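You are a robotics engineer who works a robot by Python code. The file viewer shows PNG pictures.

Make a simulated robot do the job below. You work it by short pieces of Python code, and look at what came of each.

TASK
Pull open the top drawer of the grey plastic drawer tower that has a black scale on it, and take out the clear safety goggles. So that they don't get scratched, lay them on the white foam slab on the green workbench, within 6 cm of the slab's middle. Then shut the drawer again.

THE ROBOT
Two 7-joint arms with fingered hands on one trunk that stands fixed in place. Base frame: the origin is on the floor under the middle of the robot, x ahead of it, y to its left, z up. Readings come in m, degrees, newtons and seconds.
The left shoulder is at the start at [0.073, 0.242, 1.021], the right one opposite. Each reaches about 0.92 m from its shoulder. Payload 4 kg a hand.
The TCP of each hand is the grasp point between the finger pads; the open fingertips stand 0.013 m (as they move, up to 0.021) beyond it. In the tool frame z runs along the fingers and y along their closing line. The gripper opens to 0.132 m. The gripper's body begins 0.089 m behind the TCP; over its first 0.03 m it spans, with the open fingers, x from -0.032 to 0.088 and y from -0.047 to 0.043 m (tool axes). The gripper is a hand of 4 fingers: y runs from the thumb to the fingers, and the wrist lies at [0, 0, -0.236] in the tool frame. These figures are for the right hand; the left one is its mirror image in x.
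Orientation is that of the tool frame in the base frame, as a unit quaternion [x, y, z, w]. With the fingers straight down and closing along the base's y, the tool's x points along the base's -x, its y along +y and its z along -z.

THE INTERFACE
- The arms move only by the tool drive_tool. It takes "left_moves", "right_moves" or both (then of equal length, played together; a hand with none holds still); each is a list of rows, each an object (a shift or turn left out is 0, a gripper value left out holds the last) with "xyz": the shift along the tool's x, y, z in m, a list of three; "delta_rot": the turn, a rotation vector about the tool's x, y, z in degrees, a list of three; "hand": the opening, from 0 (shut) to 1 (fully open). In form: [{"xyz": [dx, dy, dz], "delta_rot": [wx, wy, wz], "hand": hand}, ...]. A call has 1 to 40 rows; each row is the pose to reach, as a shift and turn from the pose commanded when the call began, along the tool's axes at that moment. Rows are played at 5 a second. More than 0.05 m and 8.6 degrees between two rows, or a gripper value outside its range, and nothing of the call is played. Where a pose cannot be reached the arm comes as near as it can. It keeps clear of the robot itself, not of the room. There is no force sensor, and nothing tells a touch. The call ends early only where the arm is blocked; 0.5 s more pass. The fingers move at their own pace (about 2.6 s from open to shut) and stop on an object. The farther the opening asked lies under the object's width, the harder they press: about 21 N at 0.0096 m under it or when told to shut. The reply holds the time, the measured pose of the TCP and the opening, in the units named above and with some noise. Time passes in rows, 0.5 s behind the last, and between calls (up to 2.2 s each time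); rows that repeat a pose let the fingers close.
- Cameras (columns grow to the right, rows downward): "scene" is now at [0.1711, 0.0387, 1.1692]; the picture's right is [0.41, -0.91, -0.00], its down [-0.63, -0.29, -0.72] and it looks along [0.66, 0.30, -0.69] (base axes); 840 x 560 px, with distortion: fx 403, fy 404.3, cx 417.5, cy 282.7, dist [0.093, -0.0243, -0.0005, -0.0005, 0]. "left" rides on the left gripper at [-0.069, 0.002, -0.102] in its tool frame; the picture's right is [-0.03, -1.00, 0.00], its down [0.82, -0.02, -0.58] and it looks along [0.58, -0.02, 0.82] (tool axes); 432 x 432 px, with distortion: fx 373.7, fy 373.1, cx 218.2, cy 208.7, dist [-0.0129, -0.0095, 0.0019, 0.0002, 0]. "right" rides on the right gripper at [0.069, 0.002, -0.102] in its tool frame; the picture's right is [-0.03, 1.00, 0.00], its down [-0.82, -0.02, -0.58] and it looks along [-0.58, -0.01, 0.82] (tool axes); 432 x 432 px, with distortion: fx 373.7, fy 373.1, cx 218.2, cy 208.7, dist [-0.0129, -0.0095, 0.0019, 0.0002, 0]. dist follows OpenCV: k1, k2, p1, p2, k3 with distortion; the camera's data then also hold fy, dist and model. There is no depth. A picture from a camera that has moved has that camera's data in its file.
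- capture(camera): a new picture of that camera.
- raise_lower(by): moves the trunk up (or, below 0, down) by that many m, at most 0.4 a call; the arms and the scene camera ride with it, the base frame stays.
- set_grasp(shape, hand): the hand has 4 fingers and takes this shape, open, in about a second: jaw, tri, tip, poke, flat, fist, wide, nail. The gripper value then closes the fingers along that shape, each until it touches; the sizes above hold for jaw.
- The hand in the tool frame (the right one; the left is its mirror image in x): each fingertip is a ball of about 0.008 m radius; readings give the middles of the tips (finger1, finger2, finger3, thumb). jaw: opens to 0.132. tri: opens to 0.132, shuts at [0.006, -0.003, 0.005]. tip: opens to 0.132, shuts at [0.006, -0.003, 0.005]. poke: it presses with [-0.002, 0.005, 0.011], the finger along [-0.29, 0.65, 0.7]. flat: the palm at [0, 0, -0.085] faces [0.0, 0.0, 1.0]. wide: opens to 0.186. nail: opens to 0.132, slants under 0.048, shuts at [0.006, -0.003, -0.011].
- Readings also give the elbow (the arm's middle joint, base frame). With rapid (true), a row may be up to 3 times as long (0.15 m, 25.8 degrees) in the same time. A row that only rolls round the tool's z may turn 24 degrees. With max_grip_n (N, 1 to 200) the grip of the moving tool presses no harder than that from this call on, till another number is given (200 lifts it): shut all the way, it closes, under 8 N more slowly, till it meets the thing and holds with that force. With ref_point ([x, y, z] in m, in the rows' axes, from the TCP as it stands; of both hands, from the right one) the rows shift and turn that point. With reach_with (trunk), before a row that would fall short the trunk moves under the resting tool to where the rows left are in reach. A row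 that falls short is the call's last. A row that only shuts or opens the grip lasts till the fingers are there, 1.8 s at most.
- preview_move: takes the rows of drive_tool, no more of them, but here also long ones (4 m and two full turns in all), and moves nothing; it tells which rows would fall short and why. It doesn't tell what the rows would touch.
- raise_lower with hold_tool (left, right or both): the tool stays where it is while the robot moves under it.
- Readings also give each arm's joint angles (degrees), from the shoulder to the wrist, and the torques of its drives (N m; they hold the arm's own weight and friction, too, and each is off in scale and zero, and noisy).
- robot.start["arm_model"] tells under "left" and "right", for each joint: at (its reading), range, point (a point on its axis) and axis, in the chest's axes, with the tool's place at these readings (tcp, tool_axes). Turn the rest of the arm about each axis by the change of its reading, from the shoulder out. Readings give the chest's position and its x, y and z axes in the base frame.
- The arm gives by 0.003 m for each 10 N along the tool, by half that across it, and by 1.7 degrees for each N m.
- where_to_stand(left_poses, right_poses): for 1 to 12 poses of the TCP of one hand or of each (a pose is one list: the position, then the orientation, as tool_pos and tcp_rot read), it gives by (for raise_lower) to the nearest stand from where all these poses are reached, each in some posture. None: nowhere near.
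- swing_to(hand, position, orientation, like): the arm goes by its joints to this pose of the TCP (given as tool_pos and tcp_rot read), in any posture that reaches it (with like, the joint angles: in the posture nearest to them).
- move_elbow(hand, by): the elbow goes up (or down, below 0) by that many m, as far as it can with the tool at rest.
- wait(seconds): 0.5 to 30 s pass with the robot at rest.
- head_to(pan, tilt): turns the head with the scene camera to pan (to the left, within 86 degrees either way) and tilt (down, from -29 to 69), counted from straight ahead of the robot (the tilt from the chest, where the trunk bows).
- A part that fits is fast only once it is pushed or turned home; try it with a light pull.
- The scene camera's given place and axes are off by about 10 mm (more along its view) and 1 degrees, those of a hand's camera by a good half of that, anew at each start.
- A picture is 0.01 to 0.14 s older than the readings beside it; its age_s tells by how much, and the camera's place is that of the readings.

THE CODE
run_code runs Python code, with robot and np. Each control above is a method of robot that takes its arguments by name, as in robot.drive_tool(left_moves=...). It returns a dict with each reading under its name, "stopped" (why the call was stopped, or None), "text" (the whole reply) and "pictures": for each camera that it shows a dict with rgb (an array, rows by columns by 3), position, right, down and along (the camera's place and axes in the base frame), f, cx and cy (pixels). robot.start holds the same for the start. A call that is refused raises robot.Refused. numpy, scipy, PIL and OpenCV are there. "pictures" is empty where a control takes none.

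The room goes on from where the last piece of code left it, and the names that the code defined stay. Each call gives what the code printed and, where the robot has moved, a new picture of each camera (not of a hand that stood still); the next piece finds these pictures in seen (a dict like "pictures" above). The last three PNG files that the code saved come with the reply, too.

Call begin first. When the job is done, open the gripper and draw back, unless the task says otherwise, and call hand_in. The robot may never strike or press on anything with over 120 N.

Request:
begin()

```text
The code runs in /workdir/runs/start0.
time_s: 0.0
left_tool_pos: [0.5157, 0.3988, 0.9771]
left_tcp_rot: [0.0, 1.0, 0.001, -0.001]
left_grip_width: 0.1318
left_shape: jaw
left_fingertips: [[-0.0181, 0.0738, 0.0051], [0.0168, 0.0738, 0.005], [0.0187, -0.0741, 0.0048], [-0.0185, -0.0739, 0.0045]]
left_joint angles: [115.3, 62.2, -75.9, 94.3, -81.0, 115.2, -55.1]
left_joint torques: [17.15, -2.86, 10.86, -0.91, -0.23, -0.01, 0.18]
left_elbow: [0.2562, 0.5403, 1.0733]
right_tool_pos: [0.5317, -0.1153, 1.0044]
right_tcp_rot: [0.0, 1.0, 0.0, 0.0]
right_grip_width: 0.1317
right_shape: jaw
right_fingertips: [[0.0188, 0.0737, 0.0052], [-0.017, 0.0749, 0.0049], [-0.0177, -0.0737, 0.0048], [0.0182, -0.0748, 0.0042]]
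right_joint angles: [113.6, 26.7, -69.6, 90.2, 101.7, -115.2, -22.0]
right_joint torques: [12.32, 0.21, 6.58, -0.89, 0.13, -0.11, 0.02]
right_elbow: [0.3927, -0.3756, 1.1013]
trunk travel left (down, up): [-0.25, 0.505]
chest position: [0.0554, 0.0006, 1.0232]
chest axes: [[0.9783, -0.0002, -0.207], [0.0002, 1.0, 0.0], [0.207, 0.0, 0.9783]]
head pan, tilt: [24.5, 43.7]
at 0 s; pictures: scene, right, left
```

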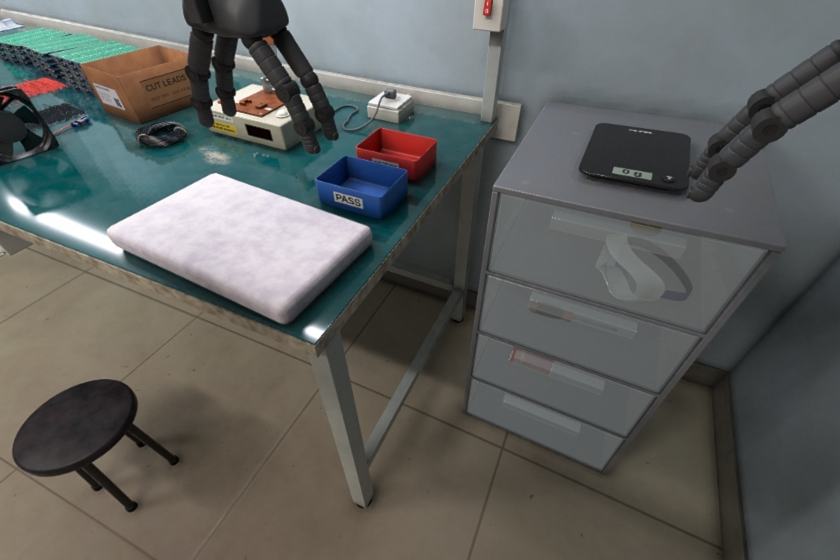

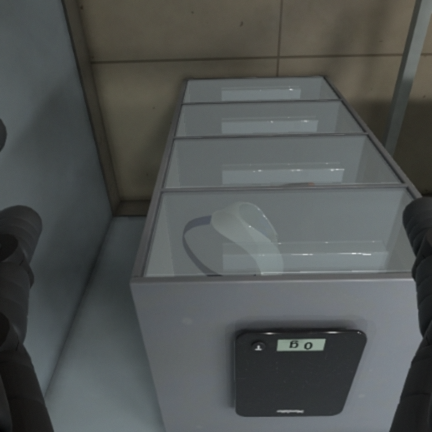

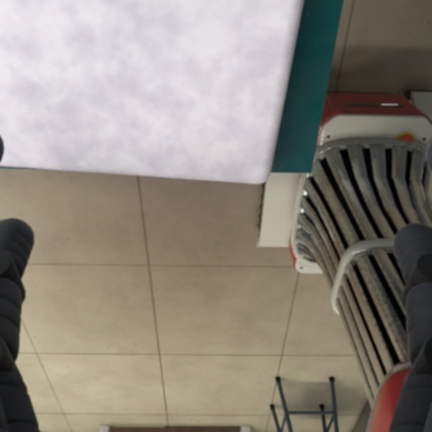

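```python
import cv2, numpy as np
from PIL import Image
from scipy.spatial.transform import Rotation as R
print(robot.start.keys())
for k,v in robot.start['pictures'].items():
    print(k,{a:(b if a!='rgb' else b.shape) for a,b in v.items()})
print(robot.start['arm_model'])
def save(p,name,box=None,s=2):
    im=Image.fromarray(p['rgb'])
    if box: im=im.crop(box)
    im=im.resize((int(im.width*s),int(im.height*s)),Image.LANCZOS); im.save(name)
P0=robot.start['pictures']
save(P0['scene'],'a.png',(440,80,840,500),2.5)
save(P0['right'],'b.png',None,2.5)
```

```text
dict_keys(['stopped', 'text', 'time_s', 'left_tool_pos', 'left_tcp_rot', 'left_grip_width', 'left_shape', 'left_fingertips', 'left_joint angles', 'left_joint torques', 'left_elbow', 'right_tool_pos', 'right_tcp_rot', 'right_grip_width', 'right_shape', 'right_fingertips', 'right_joint angles', 'right_joint torques', 'right_elbow', 'trunk travel left (down, up)', 'chest position', 'chest axes', 'head pan, tilt', 'pictures', 'arm_model'])
scene {'position': array([0.1711, 0.0387, 1.1692]), 'right': array([ 4.146e-01, -9.100e-01, -4.000e-04]), 'down': array([-0.6291, -0.2863, -0.7227]), 'along': array([ 0.6575,  0.2999, -0.6911]), 'f': 403.0, 'cx': 417.5, 'cy': 282.7, 'fy': 404.3, 'dist': array([ 0.093 , -0.0243, -0.0005, -0.0005,  0.    ]), 'model': 'radial', 'age_s': 0.03, 'rgb': (560, 840, 3)}
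right {'position': array([ 0.4626, -0.1136,  1.1059]), 'right': array([ 0.0267,  0.9997, -0.    ]), 'down': array([ 0.8167, -0.0217,  0.5767]), 'along': array([ 0.5765, -0.0154, -0.8169]), 'f': 373.7, 'cx': 218.2, 'cy': 208.7, 'fy': 373.1, 'dist': array([-0.0129, -0.0095,  0.0019,  0.0002,  0.    ]), 'model': 'radial', 'age_s': 0.044, 'rgb': (432, 432, 3)}
left {'position': array([0.5866, 0.4012, 1.0793]), 'right': array([ 2.470e-02, -9.997e-01,  4.000e-04]), 'down': array([-0.815 , -0.0199,  0.5791]), 'along': array([-0.5789, -0.0146, -0.8153]), 'f': 373.7, 'cx': 218.2, 'cy': 208.7, 'fy': 373.1, 'dist': array([-0.0129, -0.0095,  0.0019,  0.0002,  0.    ]), 'model': 'radial', 'age_s': 0.051, 'rgb': (432, 432, 3)}
{'left': {'at': [115.31, 62.21, -75.93, 94.31, -81.0, 115.22, -55.07], 'range': [[-66.0, 170.0], [-23.0, 147.0], [-147.0, 147.0], [2.0, 144.0], [-164.0, 164.0], [-115.0, 115.0], [-172.0, 172.0]], 'point': [[0.0186, 0.1704, 0.0013], [0.0186, 0.2423, 0.0013], [0.0633, 0.3362, 0.0225], [0.1882, 0.5412, 0.0901], [0.2693, 0.5133, 0.1572], [0.4108, 0.3985, 0.2839], [0.4222, 0.3984, 0.2301]], 'axis': [[0.0, -1.0, 0.0], [-0.4286, 0.0, 0.9035], [-0.4212, -0.8847, -0.1999], [0.6101, -0.1133, -0.7842], [-0.6375, 0.5175, -0.5707], [0.5601, 0.82, 0.1179], [-0.2069, 0.0007, 0.9784]], 'slides': [False, False, False, False, False, False, False], 'tcp': [0.4597, 0.3983, 0.0527], 'tool_axes': [[-0.9784, -0.0001, -0.2069], [0.0, 1.0, -0.0007], [0.2069, -0.0007, -0.9784]]}, 'right': {'at': [113.63, 26.72, -69.64, 90.22, 101.68, -115.21, -21.97], 'range': [[-66.0, 170.0], [-23.0, 147.0], [-147.0, 147.0], [2.0, 144.0], [-164.0, 164.0], [-115.0, 115.0], [-172.0, 172.0]], 'point': [[0.0186, -0.1705, 0.0013], [0.0186, -0.2424, 0.0013], [0.1054, -0.2901, 0.0394], [0.3154, -0.3756, 0.1433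], [0.366, -0.3017, 0.2052], [0.42, -0.1154, 0.3132], [0.4314, -0.1155, 0.2594]], 'axis': [[0.0, -1.0, 0.0], [0.4018, 0.0, -0.9157], [0.818, -0.4496, 0.3589], [-0.52, -0.3109, 0.7956], [0.243, 0.8391, 0.4866], [0.9072, -0.3741, 0.1922], [0.2072, -0.0002, -0.9783]], 'slides': [False, False, False, False, False, False, False], 'tcp': [0.4689, -0.1155, 0.082], 'tool_axes': [[-0.9783, 0.0001, -0.2072], [0.0001, 1.0, -0.0002], [0.2072, -0.0002, -0.9783]]}}
at 0 s; pictures: a.png, b.png
```

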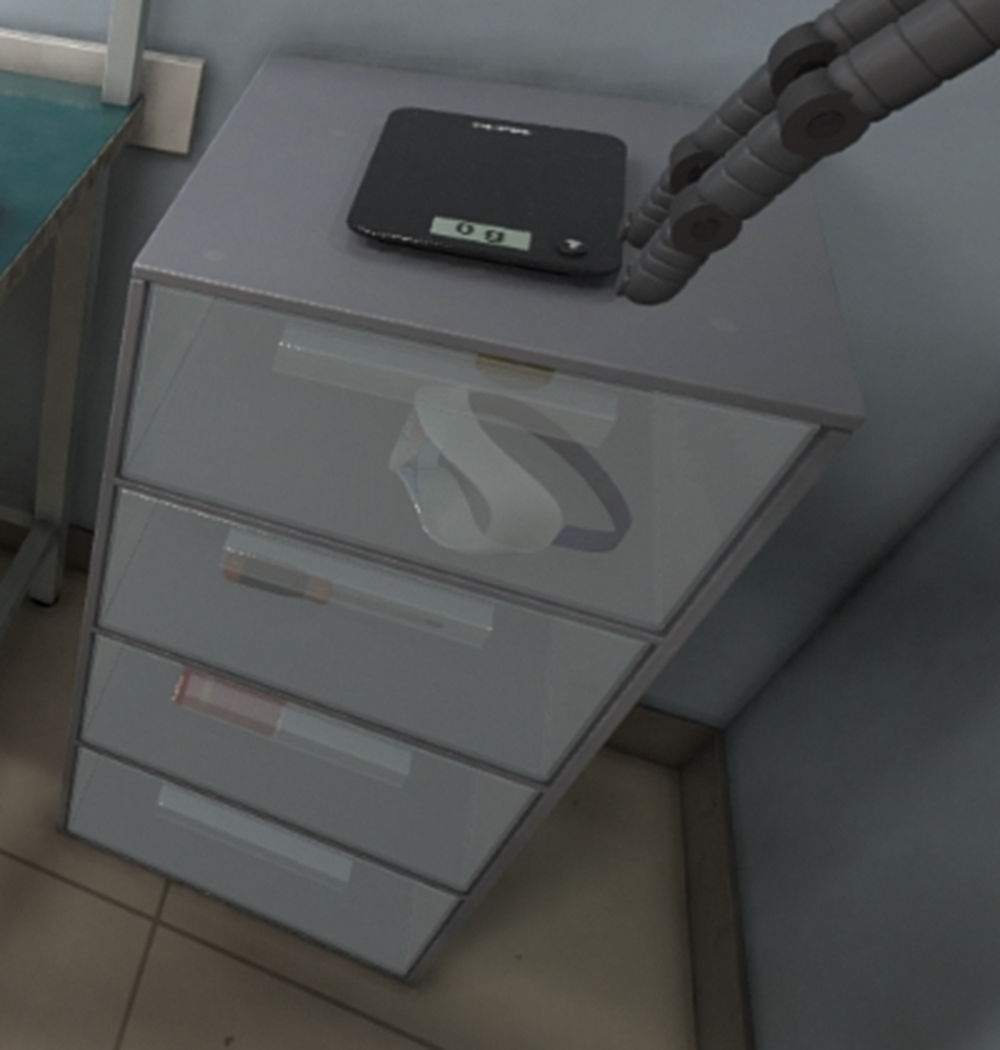

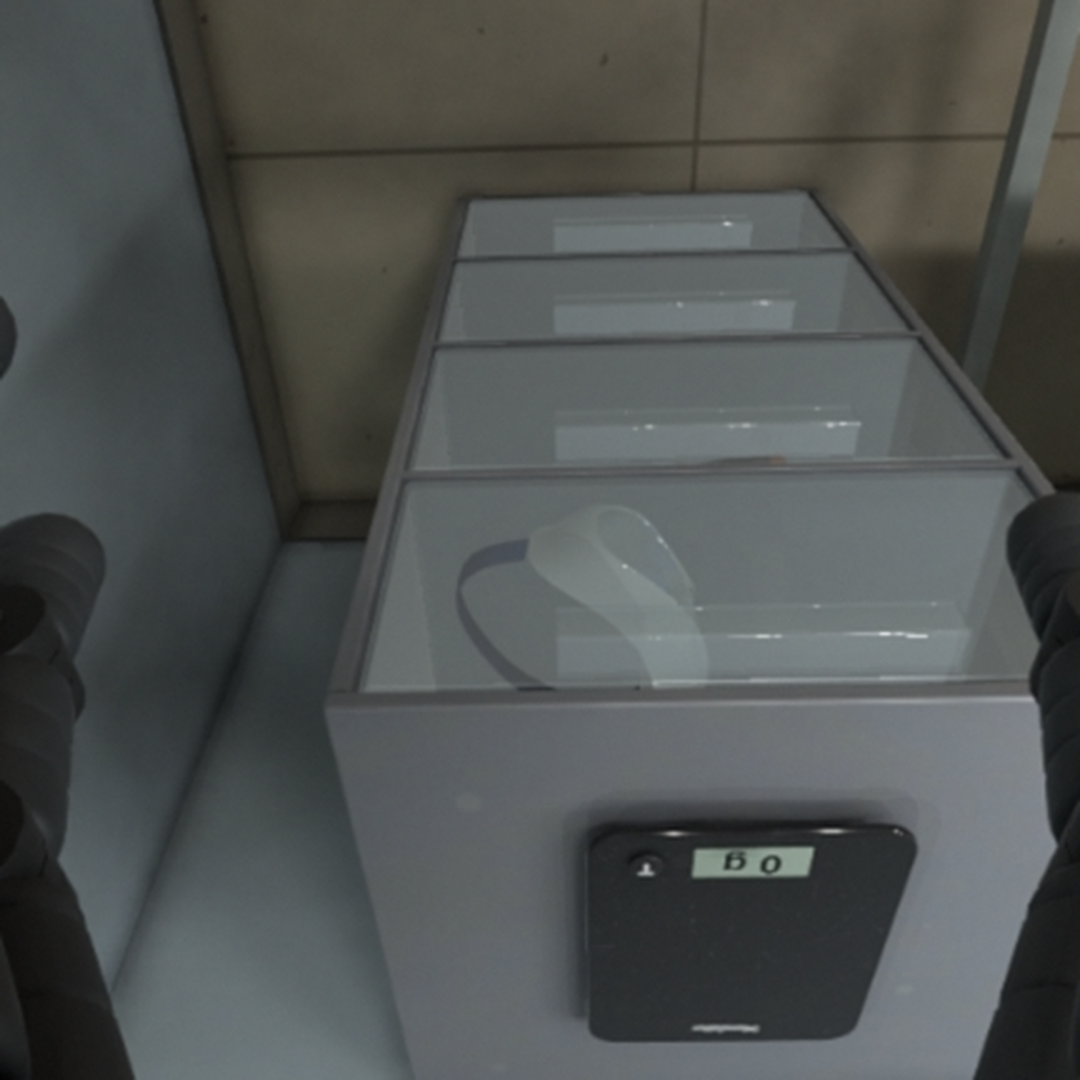

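```python
def ray(p,uv):
    K=np.array([[p['f'],0,p['cx']],[0,p.get('fy',p['f']),p['cy']],[0,0,1]])
    n=cv2.undistortPoints(np.array([[uv]],float),K,np.array(p['dist']))[0,0]
    d=n[0]*p['right']+n[1]*p['down']+p['along']
    return np.array(p['position']),d/np.linalg.norm(d)
def tri(*obs):
    A=np.zeros((3,3));b=np.zeros(3);rs=[]
    for p,uv in obs:
        o,d=ray(p,uv);M=np.eye(3)-np.outer(d,d);A+=M;b+=M@o;rs.append((o,M))
    x=np.linalg.solve(A,b)
    return x,[round(float(np.linalg.norm(M@(x-o))),4) for o,M in rs]
def onplane(p,uv,ax,val):
    o,d=ray(p,uv);return o+d*(val-o[ax])/d[ax]
def proj(p,X):
    X=np.atleast_2d(X)-p['position'];c=np.stack([X@p['right'],X@p['down'],X@p['along']],1)
    K=np.array([[p['f'],0,p['cx']],[0,p.get('fy',p['f']),p['cy']],[0,0,1]])
    return cv2.projectPoints(c,np.zeros(3),np.zeros(3),K,np.array(p['dist']))[0][:,0]
np.set_printoptions(precision=4,suppress=True)
S=P0['scene'];Rr=P0['right']
a=lambda x,y:(440+x/2.5,80+y/2.5); b=lambda x,y:(x/2.5,y/2.5)
print('TFR',tri((S,a(864,418)),(Rr,b(327,708))))
print('BFR',tri((S,a(412,982)),(Rr,b(460,198))))
print('BFL',tri((S,a(64,830)),(Rr,b(812,190))))
print('d1 BR',tri((S,a(662,637)),(Rr,b(405,478))))
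print('d1 BL',tri((S,a(120,480)),(Rr,b(1017,468))))
print('d1 TR',tri((S,a(820,428)),(Rr,b(360,692))))
print('btn',tri((S,a(571,244)),(Rr,b(646,868))))
print('h L',tri((S,a(279,343)),(Rr,b(968,633))))
print('h R',tri((S,a(615,420)),(Rr,b(557,640))))
print('h Lb',tri((S,a(273,370)),(Rr,b(955,603))))
print('h Rb',tri((S,a(602,447)),(Rr,b(557,608))))
print(onplane(S,(466,412),2,0),onplane(S,(605,473),2,0),onplane(Rr,b(460,198),2,0),onplane(Rr,b(812,190),2,0))
```

```text
TFR (array([ 0.7596, -0.2166,  0.8214]), [0.0003, 0.0003])
BFR (array([ 0.7432, -0.2089,  0.1213]), [0.0013, 0.0013])
BFL (array([0.7404, 0.1519, 0.1352]), [0.0012, 0.0012])
d1 BR (array([ 0.7575, -0.2052,  0.6394]), [0.0007, 0.0007])
d1 BL (array([0.7598, 0.1561, 0.6395]), [0.0003, 0.0003])
d1 TR (array([ 0.7632, -0.205 ,  0.8085]), [0.0005, 0.0005])
btn (array([ 0.854 , -0.0753,  0.8404]), [0.0019, 0.0019])
h L (array([0.7478, 0.0678, 0.7966]), [0.0015, 0.0015])
h R (array([ 0.7441, -0.1158,  0.7984]), [0.0003, 0.0003])
h Lb (array([0.7444, 0.067 , 0.7791]), [0.0008, 0.0008])
h Rb (array([ 0.7387, -0.1156,  0.7829]), [0.0002, 0.0002])
[0.8162 0.1667 0.    ] [ 0.8098 -0.2369  0.    ] [ 0.7771 -0.2219  0.    ] [0.7783 0.1877 0.    ]
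at 0 s; pictures: none, as the robot has not moved
```

```python
L=P0['left']
print('slab near right',tri((S,(285,322)),(L,(266,183))))
print('bench corner',tri((S,(317,345)),(L,(311,172))))
save(S,'a.png',(80,130,460,380),3)
r=robot.head_to(pan=0,tilt=35)
print(r['text'])
```

```text
slab near right (array([0.4075, 0.3436, 0.7732]), [0.0095, 0.0095])
bench corner (array([0.4064, 0.2968, 0.7505]), [0.0079, 0.0079])
time_s: 1.3
left_tool_pos: [0.5155, 0.399, 0.9771]
left_tcp_rot: [0.0, 1.0, 0.001, -0.001]
left_grip_width: 0.1318
left_shape: jaw
left_fingertips: [[-0.0181, 0.0738, 0.0051], [0.0168, 0.0738, 0.005], [0.0187, -0.0741, 0.0048], [-0.0185, -0.0739, 0.0045]]
left_joint angles: [115.3, 62.2, -75.9, 94.3, -81.0, 115.3, -55.1]
left_joint torques: [17.73, -2.29, 11.07, -1.48, -0.3, -0.02, 0.12]
left_elbow: [0.2562, 0.5403, 1.0733]
right_tool_pos: [0.5315, -0.1152, 1.0042]
right_tcp_rot: [0.0, 1.0, 0.0, -0.001]
right_grip_width: 0.1317
right_shape: jaw
right_fingertips: [[0.0188, 0.0737, 0.0052], [-0.017, 0.0749, 0.0049], [-0.0177, -0.0737, 0.0048], [0.0182, -0.0748, 0.0042]]
right_joint angles: [113.6, 26.7, -69.6, 90.2, 101.7, -115.2, -21.9]
right_joint torques: [12.39, -0.19, 6.27, -1.31, 0.2, -0.15, 0.09]
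right_elbow: [0.3927, -0.3756, 1.1013]
trunk travel left (down, up): [-0.25, 0.505]
chest position: [0.0554, 0.0006, 1.0232]
chest axes: [[0.9783, -0.0002, -0.207], [0.0002, 1.0, 0.0], [0.207, 0.0, 0.9783]]
head pan, tilt: [0.0, 35.1]
at 1 s; pictures: scene, a.png
```

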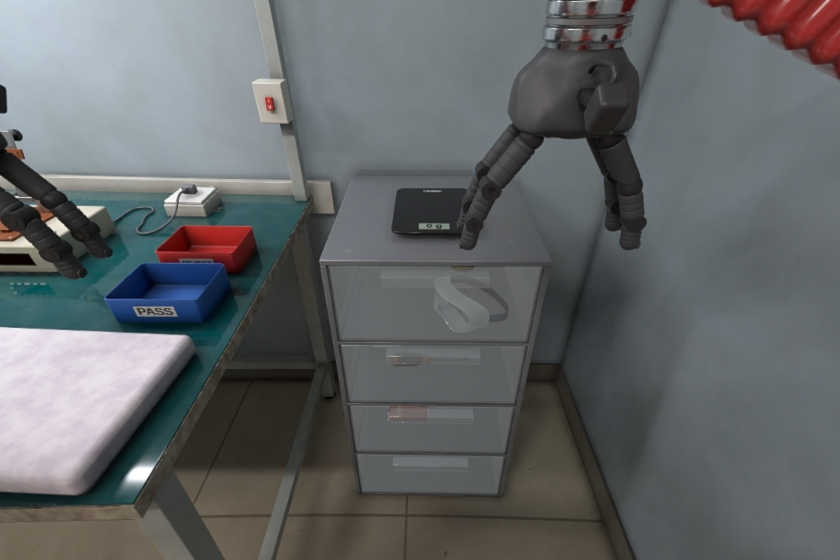

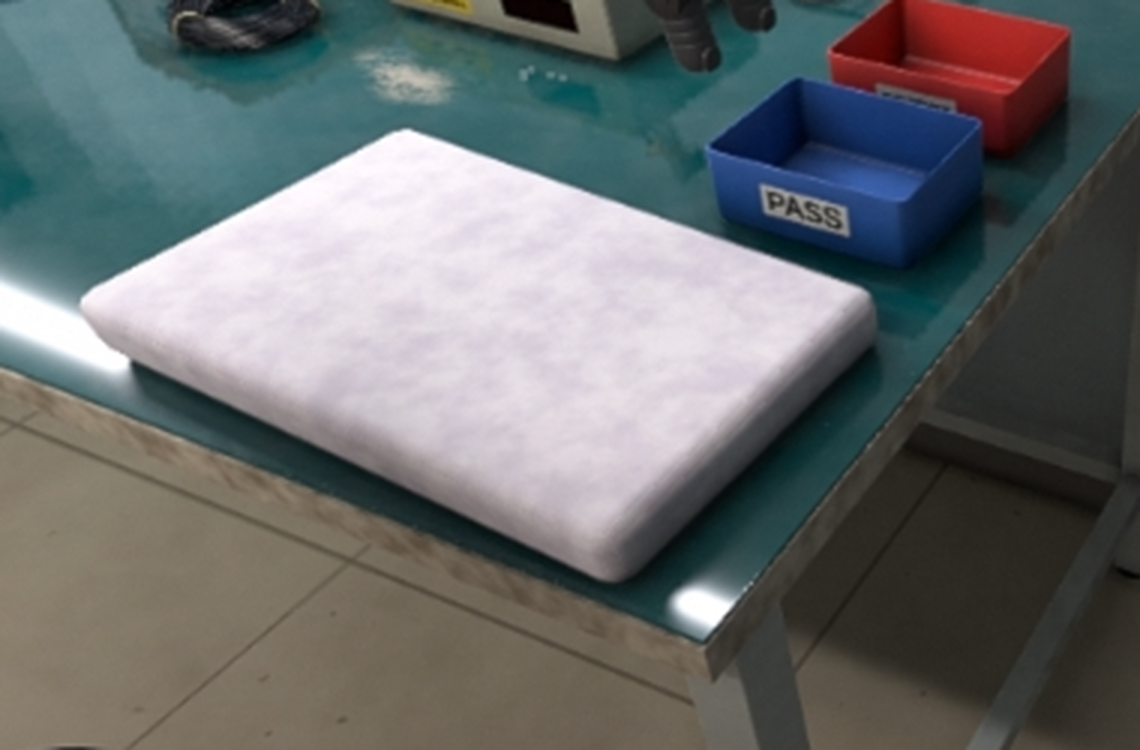

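```python
S2=seen['scene']
for uv in [(553,380),(600,520),(560,364)]: print(onplane(S2,uv,2,0))
for uv in [(120,200),(93,63),(76,0)]: print(onplane(Rr,uv,2,0))
print('skirt top', tri((S2,(560,364)),(Rr,(113,216))))
print('skirt bot', tri((S2,(553,380)),(Rr,(121,201))))
r=robot.head_to(pan=-55,tilt=20)
p=robot.capture(camera='scene')['pictures']['scene']; save(p,'a.png',None,1)
r=robot.head_to(pan=-55,tilt=60)
p=robot.capture(camera='scene')['pictures']['scene']; save(p,'b.png',None,1)
r=robot.head_to(pan=0,tilt=45)
```

```text
[ 1.2351 -0.5101  0.    ]
[ 0.7496 -0.4973  0.    ]
[ 1.3164 -0.5599  0.    ]
[ 1.1954 -0.4837  0.    ]
[ 0.7236 -0.4779  0.    ]
[ 0.563  -0.4885  0.    ]
skirt top (array([ 1.0845, -0.4375,  0.2457]), [0.0067, 0.0067])
skirt bot (array([ 1.0756, -0.4258,  0.1828]), [0.0061, 0.0061])
at 6 s; pictures: scene, a.png, b.png
```

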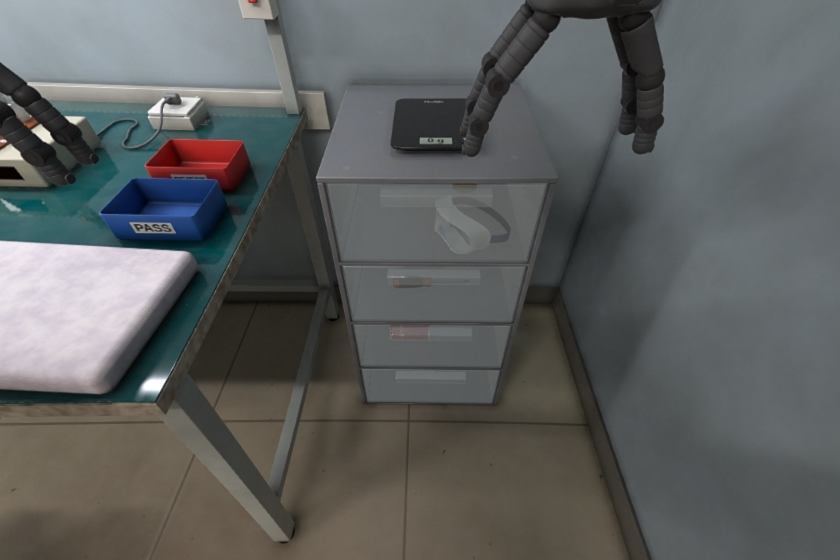

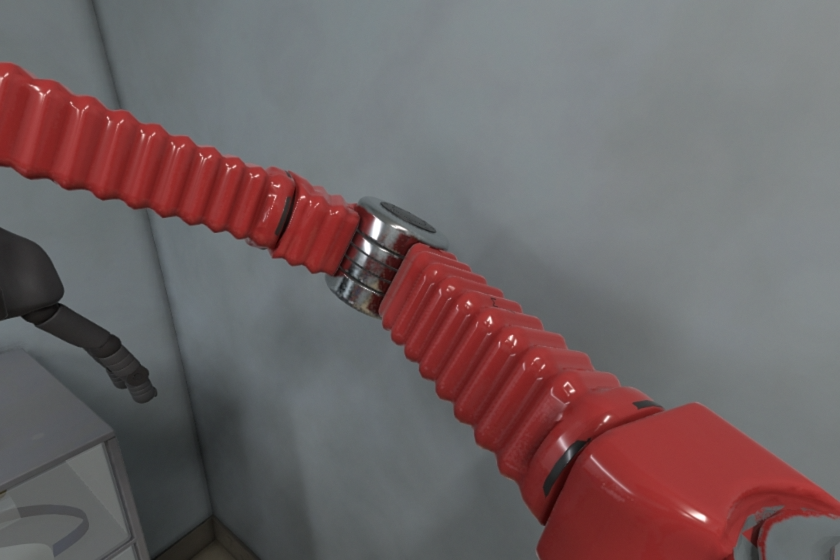

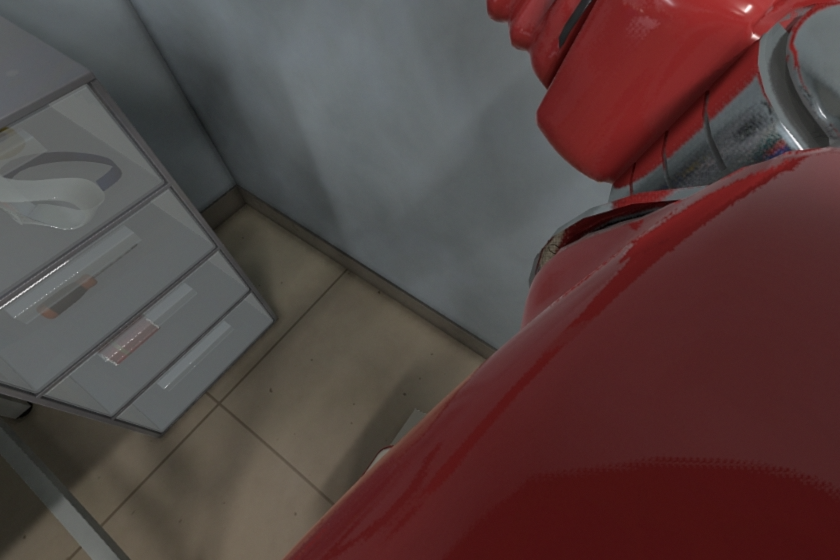

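```python
from scipy.spatial.transform import Slerp
ST={'r':r}
def state():
    return ST['r']
def pose(h,r=None):
    r=r or state()
    return np.array(r[h+'_tool_pos']),R.from_quat(r[h+'_tcp_rot'])
CMD={h:pose(h) for h in('left','right')}
def rows_to(h,p,Rt,grip=None,step=0.02,astep=5,start=None,n=None):
    p0,R0=start or CMD[h]
    p=np.array(p,float)
    dr=(R0.inv()*Rt).as_rotvec(degrees=True); dp=R0.inv().apply(p-p0)
    n=n or max(1,int(np.ceil(max(np.linalg.norm(dp)/step,np.linalg.norm(dr)/astep))))
    rows=[]
    for i in range(1,n+1):
        d={'xyz':(dp*i/n).tolist(),'delta_rot':(dr*i/n).tolist()}
        if grip is not None: d['hand']=grip
        rows.append(d)
    return rows
def show(r,h):
    p,Q=pose(h,r)
    print(h,'t',r['time_s'],'pos',p,'err',(p-CMD[h][0])*1000,'rot err',(Q*CMD[h][1].inv()).as_rotvec(degrees=True).round(1),'w',r[h+'_grip_width'],'elbow',r[h+'_elbow'],'J',r[h+'_joint angles'],'T',r[h+'_joint torques'],'stop',r['stopped'])
def move(h,p,Rt=None,grip=None,step=0.02,astep=5,n=None,**kw):
    Rt=Rt if Rt is not None else CMD[h][1]
    rows=rows_to(h,p,Rt,grip,step,astep,n=n)
    r=robot.drive_tool(**{h+'_moves':rows},**kw)
    ST['r']=r; CMD[h]=(np.array(p,float),Rt)
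    show(r,h)
    if r['stopped'] or np.linalg.norm(pose(h,r)[0]-CMD[h][0])>0.01:
        print(r['text']); CMD[h]=pose(h,r)
    return r
def prev(h,p,Rt,**k):
    r=robot.preview_move(**{h+'_moves':rows_to(h,p,Rt,**k)}); print(r['text'] if isinstance(r,dict) else r)
DOWN=R.from_quat([0,1,0,0])
def ori(pitch=0,yaw=0,roll=0):
    # pitch: fingers from straight down toward +x; yaw about base z; roll about tool z
    return R.from_euler('z',yaw,degrees=True)*R.from_euler('y',-pitch,degrees=True)*DOWN*R.from_euler('z',roll,degrees=True)
print(ori(45).as_matrix())
prev('right',[0.6,-0.08,0.85],ori(45))
```

```text
[[-0.7071  0.      0.7071]
 [ 0.      1.      0.    ]
 [-0.7071  0.     -0.7071]]
every row is in reach
right fingertips at the last pose, as now bent (base frame): [[0.59, -0.006, 0.835], [0.616, -0.006, 0.861], [0.616, -0.154, 0.861], [0.59, -0.154, 0.835]]
at 6 s; pictures: scene
```

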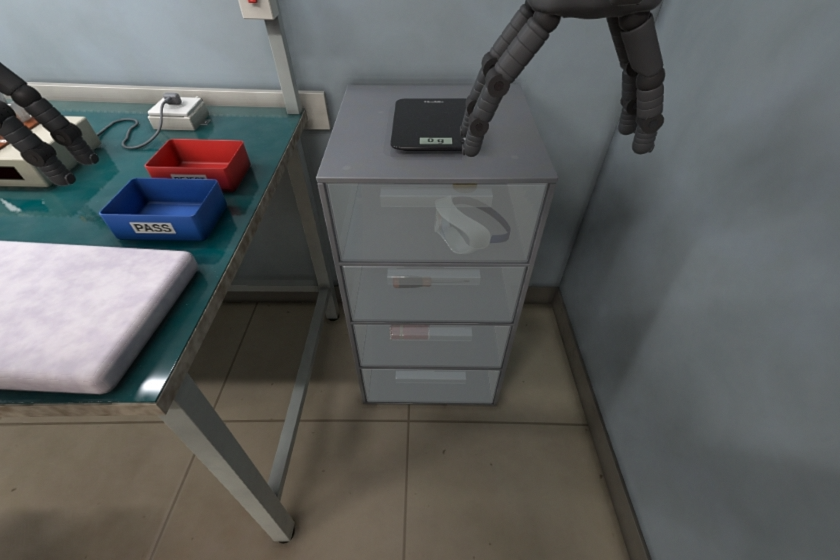

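```python
VIEWS=[('right',Rr)]
r=move('right',[0.555,-0.09,0.97],ori(10))
```

```text
right t 7.1 pos [ 0.5534 -0.0894  0.9694] err [-1.6  0.6 -0.6] rot err [-0.  -0.2  0.1] w 0.1317 elbow [0.3828, -0.381, 1.1207] J [119.9, 27.8, -82.9, 96.4, 98.0, -99.7, -20.3] T [11.74, 0.74, 6.87, -2.85, -0.1, -0.03, 0.18] stop None
at 7 s; pictures: scene, right
```

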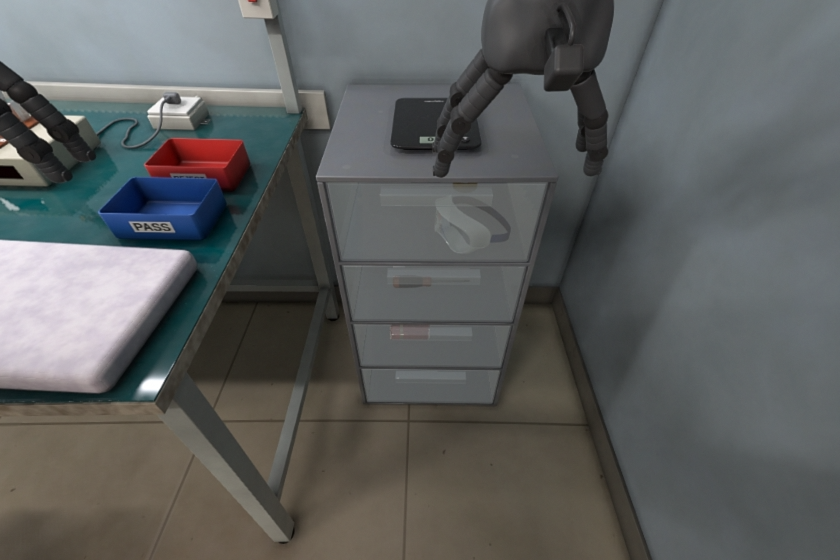

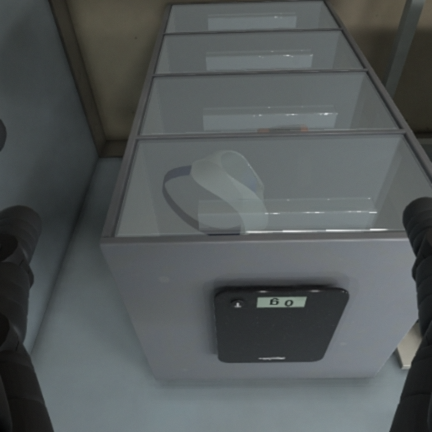

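```python
V={'r0':Rr,'r1':seen['right'],'s0':S,'s1':S2,'s2':seen['scene']}
def gmove(h,p,Rt,k=4,lim=-0.405,**kw):
    p0,R0=CMD[h]; sl=Slerp([0,1],R.concatenate([R0,Rt]))
    for i in range(1,k+1):
        r=move(h,p0+(np.array(p)-p0)*i/k,sl(i/k),**kw)
        if r['right_elbow'][1]<lim or r['stopped']: print('HALT'); return r
    return r
r=gmove('right',[0.61,-0.03,0.86],ori(30),4)
```

```text
right t 8.5 pos [ 0.5679 -0.0759  0.9435] err [-0.85 -0.9   1.  ] rot err [ 0.   0.2 -0.1] w 0.1317 elbow [0.3901, -0.3778, 1.1094] J [117.7, 27.0, -84.5, 99.1, 91.6, -95.7, -17.7] T [12.21, 0.3, 6.67, -2.13, 0.0, -0.11, 0.04] stop None
right t 9.5 pos [ 0.5823 -0.0612  0.9171] err [-0.2 -1.2  2.1] rot err [-0.1 -0.1 -0. ] w 0.1317 elbow [0.3949, -0.3679, 1.1007] J [116.4, 25.8, -87.8, 101.4, 84.8, -90.9, -14.5] T [12.68, 1.84, 6.9, -2.06, -0.16, 0.01, 0.13] stop None
right t 10.2 pos [ 0.5952 -0.0449  0.8891] err [-1.05  0.1   1.6 ] rot err [-0.1  0.  -0. ] w 0.1317 elbow [0.4039, -0.3598, 1.0868] J [114.1, 24.2, -90.3, 102.9, 77.1, -87.4, -10.9] T [12.63, 1.08, 6.81, -2.09, -0.09, 0.1, 0.09] stop None
right t 11.0 pos [ 0.6093 -0.0301  0.8618] err [-0.7 -0.1  1.8] rot err [-0.2  0.1 -0.2] w 0.1317 elbow [0.4082, -0.3488, 1.0697] J [111.6, 22.2, -93.1, 103.7, 68.8, -84.5, -7.0] T [12.34, 0.75, 7.26, -1.4, -0.25, -0.06, 0.12] stop None
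at 11 s; pictures: scene, right
```

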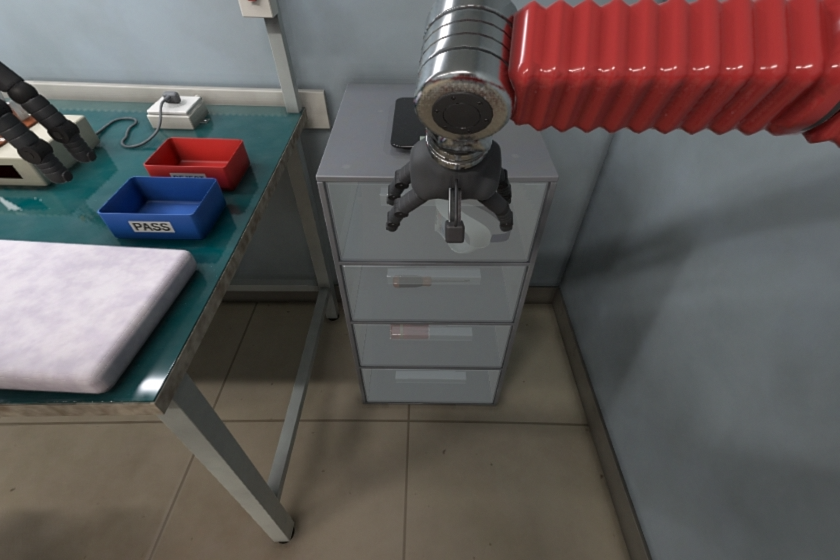

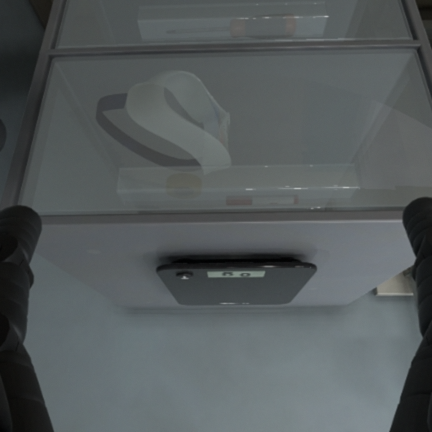

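```python
def cap(c,name):
    p=robot.capture(camera=c)['pictures'][c]; V[name]=p; return p
def enh(p,name,box=None,s=2,rot=False):
    im=p['rgb']
    if box: im=im[box[1]:box[3],box[0]:box[2]]
    im=im.astype(float); lo,hi=np.percentile(im,[0.5,99.7]); im=np.clip((im-lo)/(hi-lo),0,1)*255
    im=cv2.resize(im.astype(np.uint8),None,fx=s,fy=s,interpolation=cv2.INTER_CUBIC)
    if rot: im=im[::-1,::-1]
    Image.fromarray(im).save(name)
V['r2']=seen['right']
enh(V['r2'],'a.png',(0,0,432,320),3)
r=gmove('right',[0.64,0.04,0.775],ori(42,-15),4)
p=cap('right','r3'); enh(p,'b.png',(0,0,432,320),3)
```

```text
right t 12.8 pos [ 0.6165 -0.0138  0.84  ] err [-1.   -1.3   1.25] rot err [ 0.   0.1 -0.2] w 0.1317 elbow [0.4155, -0.3245, 1.0613] J [109.6, 18.2, -95.4, 101.7, 63.4, -84.7, -0.5] T [13.53, 1.38, 6.93, -1.42, -0.26, -0.11, 0.09] stop None
right t 14.2 pos [0.6246 0.0042 0.8183] err [-0.4 -0.8  0.8] rot err [-0.   0.  -0.1] w 0.1317 elbow [0.4221, -0.295, 1.0497] J [107.7, 13.5, -97.6, 98.3, 58.6, -85.7, 5.2] T [12.67, 0.75, 7.0, -1.21, -0.36, -0.01, 0.08] stop None
right t 15.1 pos [0.6332 0.0213 0.798 ] err [ 0.7  -1.2   1.75] rot err [-0.2 -0.1  0.1] w 0.1317 elbow [0.4264, -0.2648, 1.0391] J [106.2, 8.7, -100.5, 94.4, 54.4, -86.3, 10.8] T [12.73, 1.14, 7.56, -0.59, -0.39, -0.21, 0.07] stop None
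right t 15.9 pos [0.6389 0.0403 0.7779] err [-1.1  0.3  2.9] rot err [0.2 0.  0.1] w 0.1317 elbow [0.4265, -0.2335, 1.0221] J [103.7, 3.8, -102.3, 89.4, 50.5, -87.5, 15.6] T [13.36, 0.99, 6.7, -0.38, -0.37, -0.14, 0.05] stop None
at 16 s; pictures: scene, right, a.png, b.png
```

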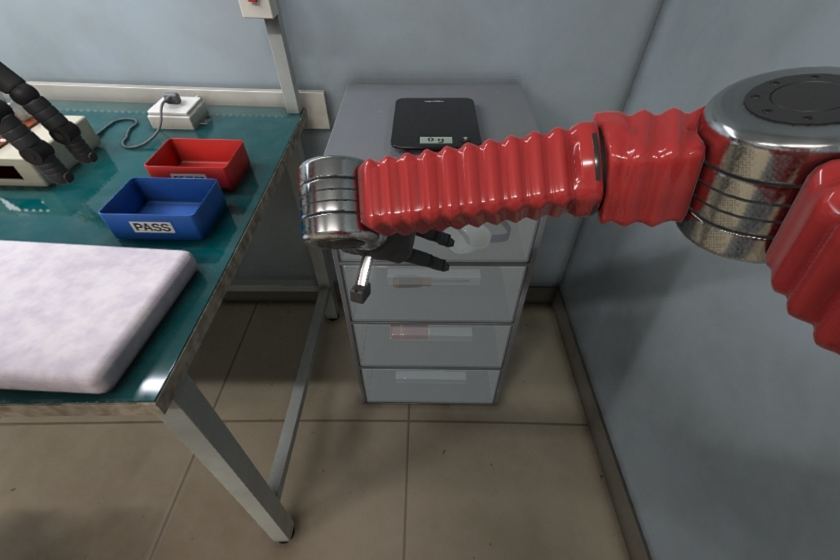

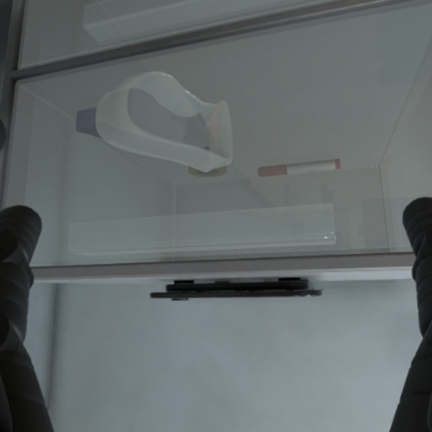

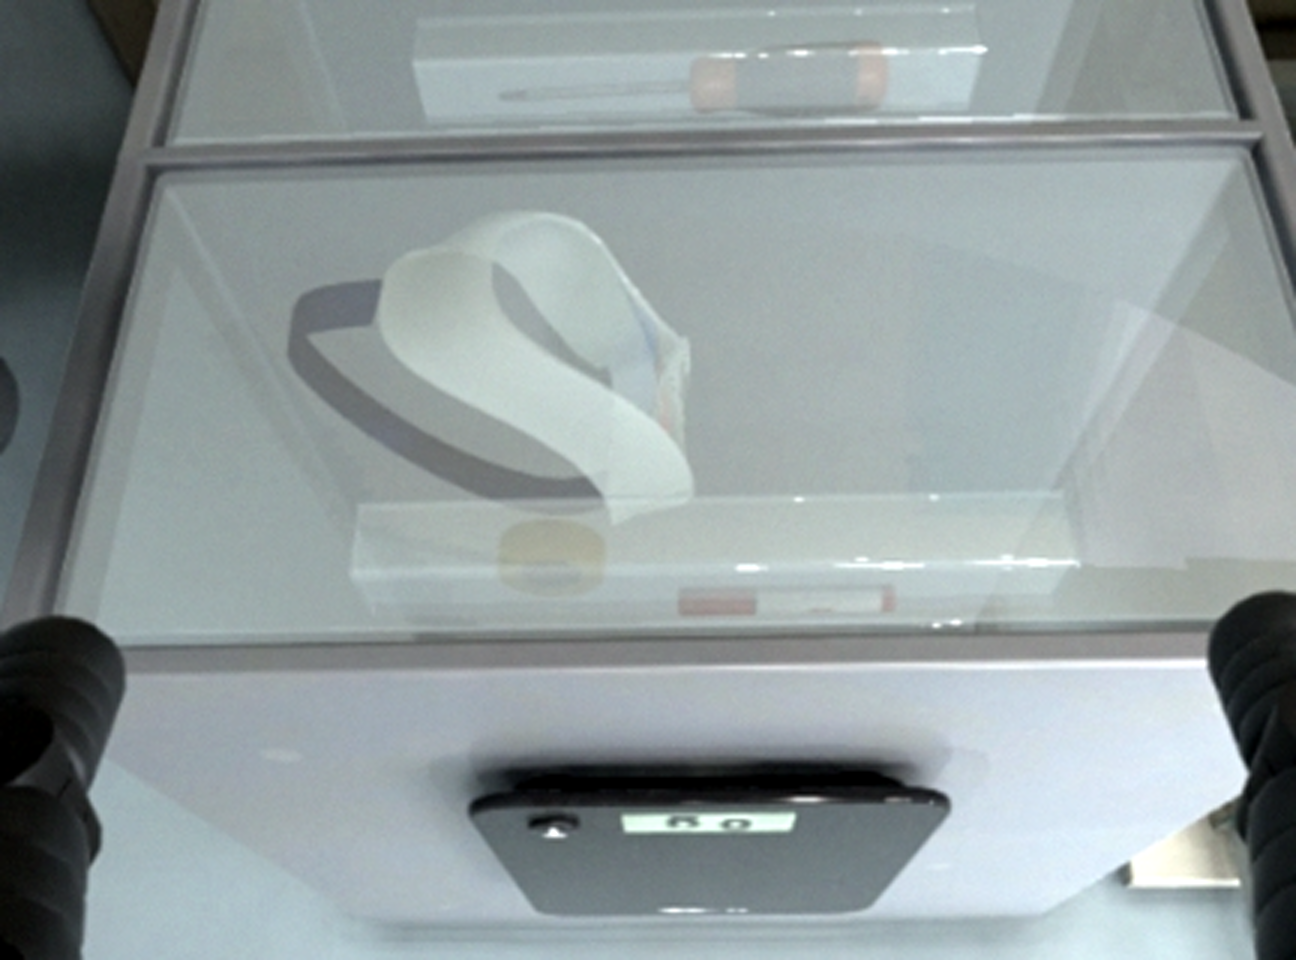

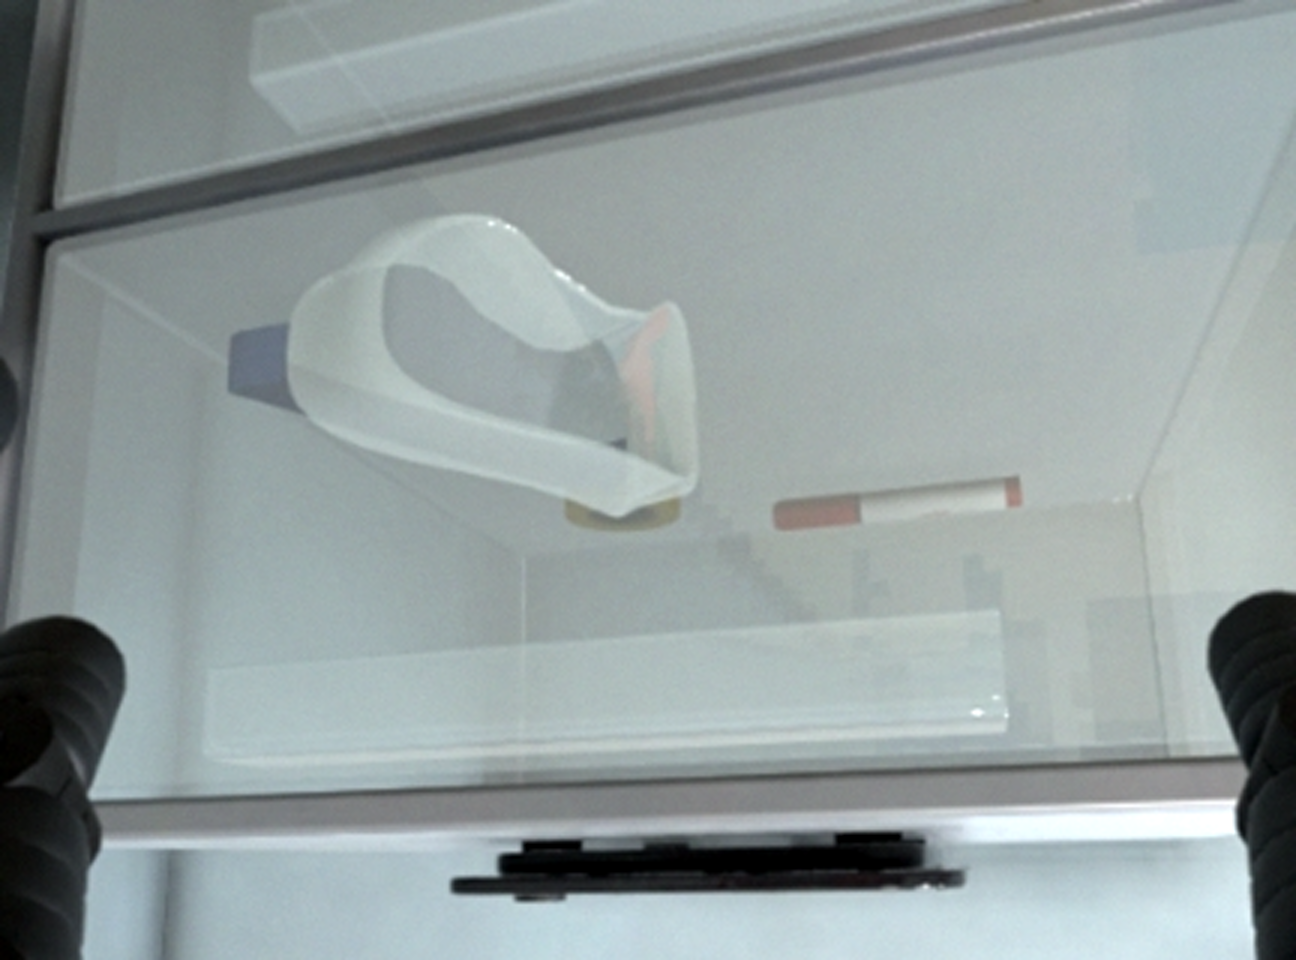

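```python
c=lambda x,y:(x/3,y/3)
pts={'hFBR':[('r0',b(557,608)),('r2',c(357,505)),('r3',c(210,670))],
'hFTR':[('r0',b(557,640)),('r2',c(352,575)),('r3',c(205,752))],
'hFBL':[('r0',b(955,603)),('r2',c(1063,492)),('r3',c(998,610))],
'hFTL':[('r0',b(968,633)),('r2',c(1080,563)),('r3',c(1008,715))],
'hBTR':[('r2',c(375,612)),('r3',c(230,765))],
'dBR':[('r0',b(405,478)),('r2',c(152,170)),('r3',c(45,238))],
'btn':[('r0',b(646,868)),('r2',c(555,828)),('r3',c(540,898))],
'h2FTR':[('r0',b(557,428)),('r2',c(413,62)),('r3',c(250,80))],
'h2FBR':[('r0',b(557,410)),('r2',c(416,20)),('r3',c(255,17))],
'h2BTR':[('r2',c(425,115)),('r3',c(300,133))],
}
for k,o in pts.items(): print(k,*tri(*[(V[v],uv) for v,uv in o]))
r=gmove('right',[0.66,0.12,0.73],ori(50,-40),4)
p=cap('right','r4'); enh(p,'b.png',None,3,True)
```

```text
hFBR [ 0.7658 -0.1161  0.7532] [0.0015, 0.0018, 0.0015]
hFTR [ 0.7673 -0.1163  0.7744] [0.0011, 0.0014, 0.001]
hFBL [0.7655 0.0791 0.7542] [0.0009, 0.0012, 0.0004]
hFTL [0.7656 0.079  0.7762] [0.0007, 0.0005, 0.0005]
hBTR [ 0.7813 -0.1155  0.7779] [0.0025, 0.0025]
dBR [ 0.7898 -0.2137  0.5949] [0.0032, 0.0027, 0.0029]
btn [ 0.8909 -0.0731  0.8137] [0.0004, 0.0008, 0.0004]
h2FTR [ 0.762  -0.1144  0.5797] [0.0016, 0.0016, 0.0017]
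h2FBR [ 0.761  -0.1144  0.5587] [0.0024, 0.0024, 0.0023]
h2BTR [ 0.7919 -0.1174  0.5743] [0.0022, 0.0022]
right t 16.7 pos [0.6455 0.0584 0.764 ] err [ 0.5  -1.6   0.25] rot err [0.  0.1 0.1] w 0.1317 elbow [0.4245, -0.194, 1.0118] J [101.6, -3.1, -103.0, 80.6, 49.7, -90.9, 19.3] T [13.4, -0.21, 6.75, -0.98, -0.41, -0.3, 0.08] stop None
right t 17.6 pos [0.6485 0.0782 0.7552] err [-1.5 -1.8  2.7] rot err [ 0.  -0.2  0.2] w 0.1317 elbow [0.4157, -0.1506, 0.9988] J [99.2, -10.2, -103.7, 70.2, 48.8, -93.4, 21.8] T [13.52, -0.45, 6.35, -1.08, -0.51, -0.25, 0.06] stop None
right t 18.6 pos [0.6557 0.0989 0.7424] err [ 0.7  -1.1   1.15] rot err [-0.3 -0.1 -0.1] w 0.1317 elbow [0.3972, -0.0988, 0.9767] J [96.3, -18.7, -104.9, 56.0, 47.8, -94.7, 22.6] T [12.77, -0.9, 5.66, -1.62, -0.54, -0.23, 0.13] stop None
right t 19.2 pos [0.6548 0.1021 0.7408] err [ -5.2 -17.9  10.8] rot err [0.8 1.2 5.2] w 0.1317 elbow [0.3938, -0.0945, 0.9755] J [95.7, -20.1, -105.0, 53.6, 47.5, -94.6, 22.8] T [12.52, -1.47, 4.81, -0.43, -0.45, -0.35, 0.09] stop None
time_s: 19.2
left_tool_pos: [0.5171, 0.3985, 0.9767]
left_tcp_rot: [0.0, 1.0, 0.001, -0.001]
left_grip_width: 0.1318
left_shape: jaw
left_fingertips: [[-0.0181, 0.0738, 0.0051], [0.0168, 0.0738, 0.005], [0.0187, -0.0741, 0.0048], [-0.0185, -0.0739, 0.0045]]
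left_joint angles: [115.8, 62.2, -76.2, 94.2, -80.8, 115.3, -55.1]
left_joint torques: [17.26, -2.73, 10.56, -1.73, -0.18, 0.05, 0.21]
left_elbow: [0.2562, 0.5403, 1.0733]
right_tool_pos: [0.6548, 0.1021, 0.7408]
right_tcp_rot: [0.272, 0.87, -0.124, 0.392]
right_grip_width: 0.1317
right_shape: jaw
right_fingertips: [[0.0188, 0.0737, 0.0052], [-0.017, 0.0749, 0.0049], [-0.0177, -0.0737, 0.0048], [0.0182, -0.0748, 0.0042]]
right_joint angles: [95.7, -20.1, -105.0, 53.6, 47.5, -94.6, 22.8]
right_joint torques: [12.52, -1.47, 4.81, -0.43, -0.45, -0.35, 0.09]
right_elbow: [0.3938, -0.0945, 0.9755]
right hand out of reach, approached as far as the arm can: row 1 (row 1: the arm would meet the robot's body; short by 0.008 m and 2.0 degrees)
right joints allow a turn about the tool's z of: [160.0, -10.0]
trunk travel left (down, up): [-0.25, 0.505]
chest position: [0.0547, 0.0013, 1.0211]
chest axes: [[0.9779, 0.0001, -0.2089], [0.0, 1.0, 0.0001], [0.2089, -0.0001, 0.9779]]
head pan, tilt: [0.1, 45.0]
at 19 s; pictures: scene, right, b.png
```

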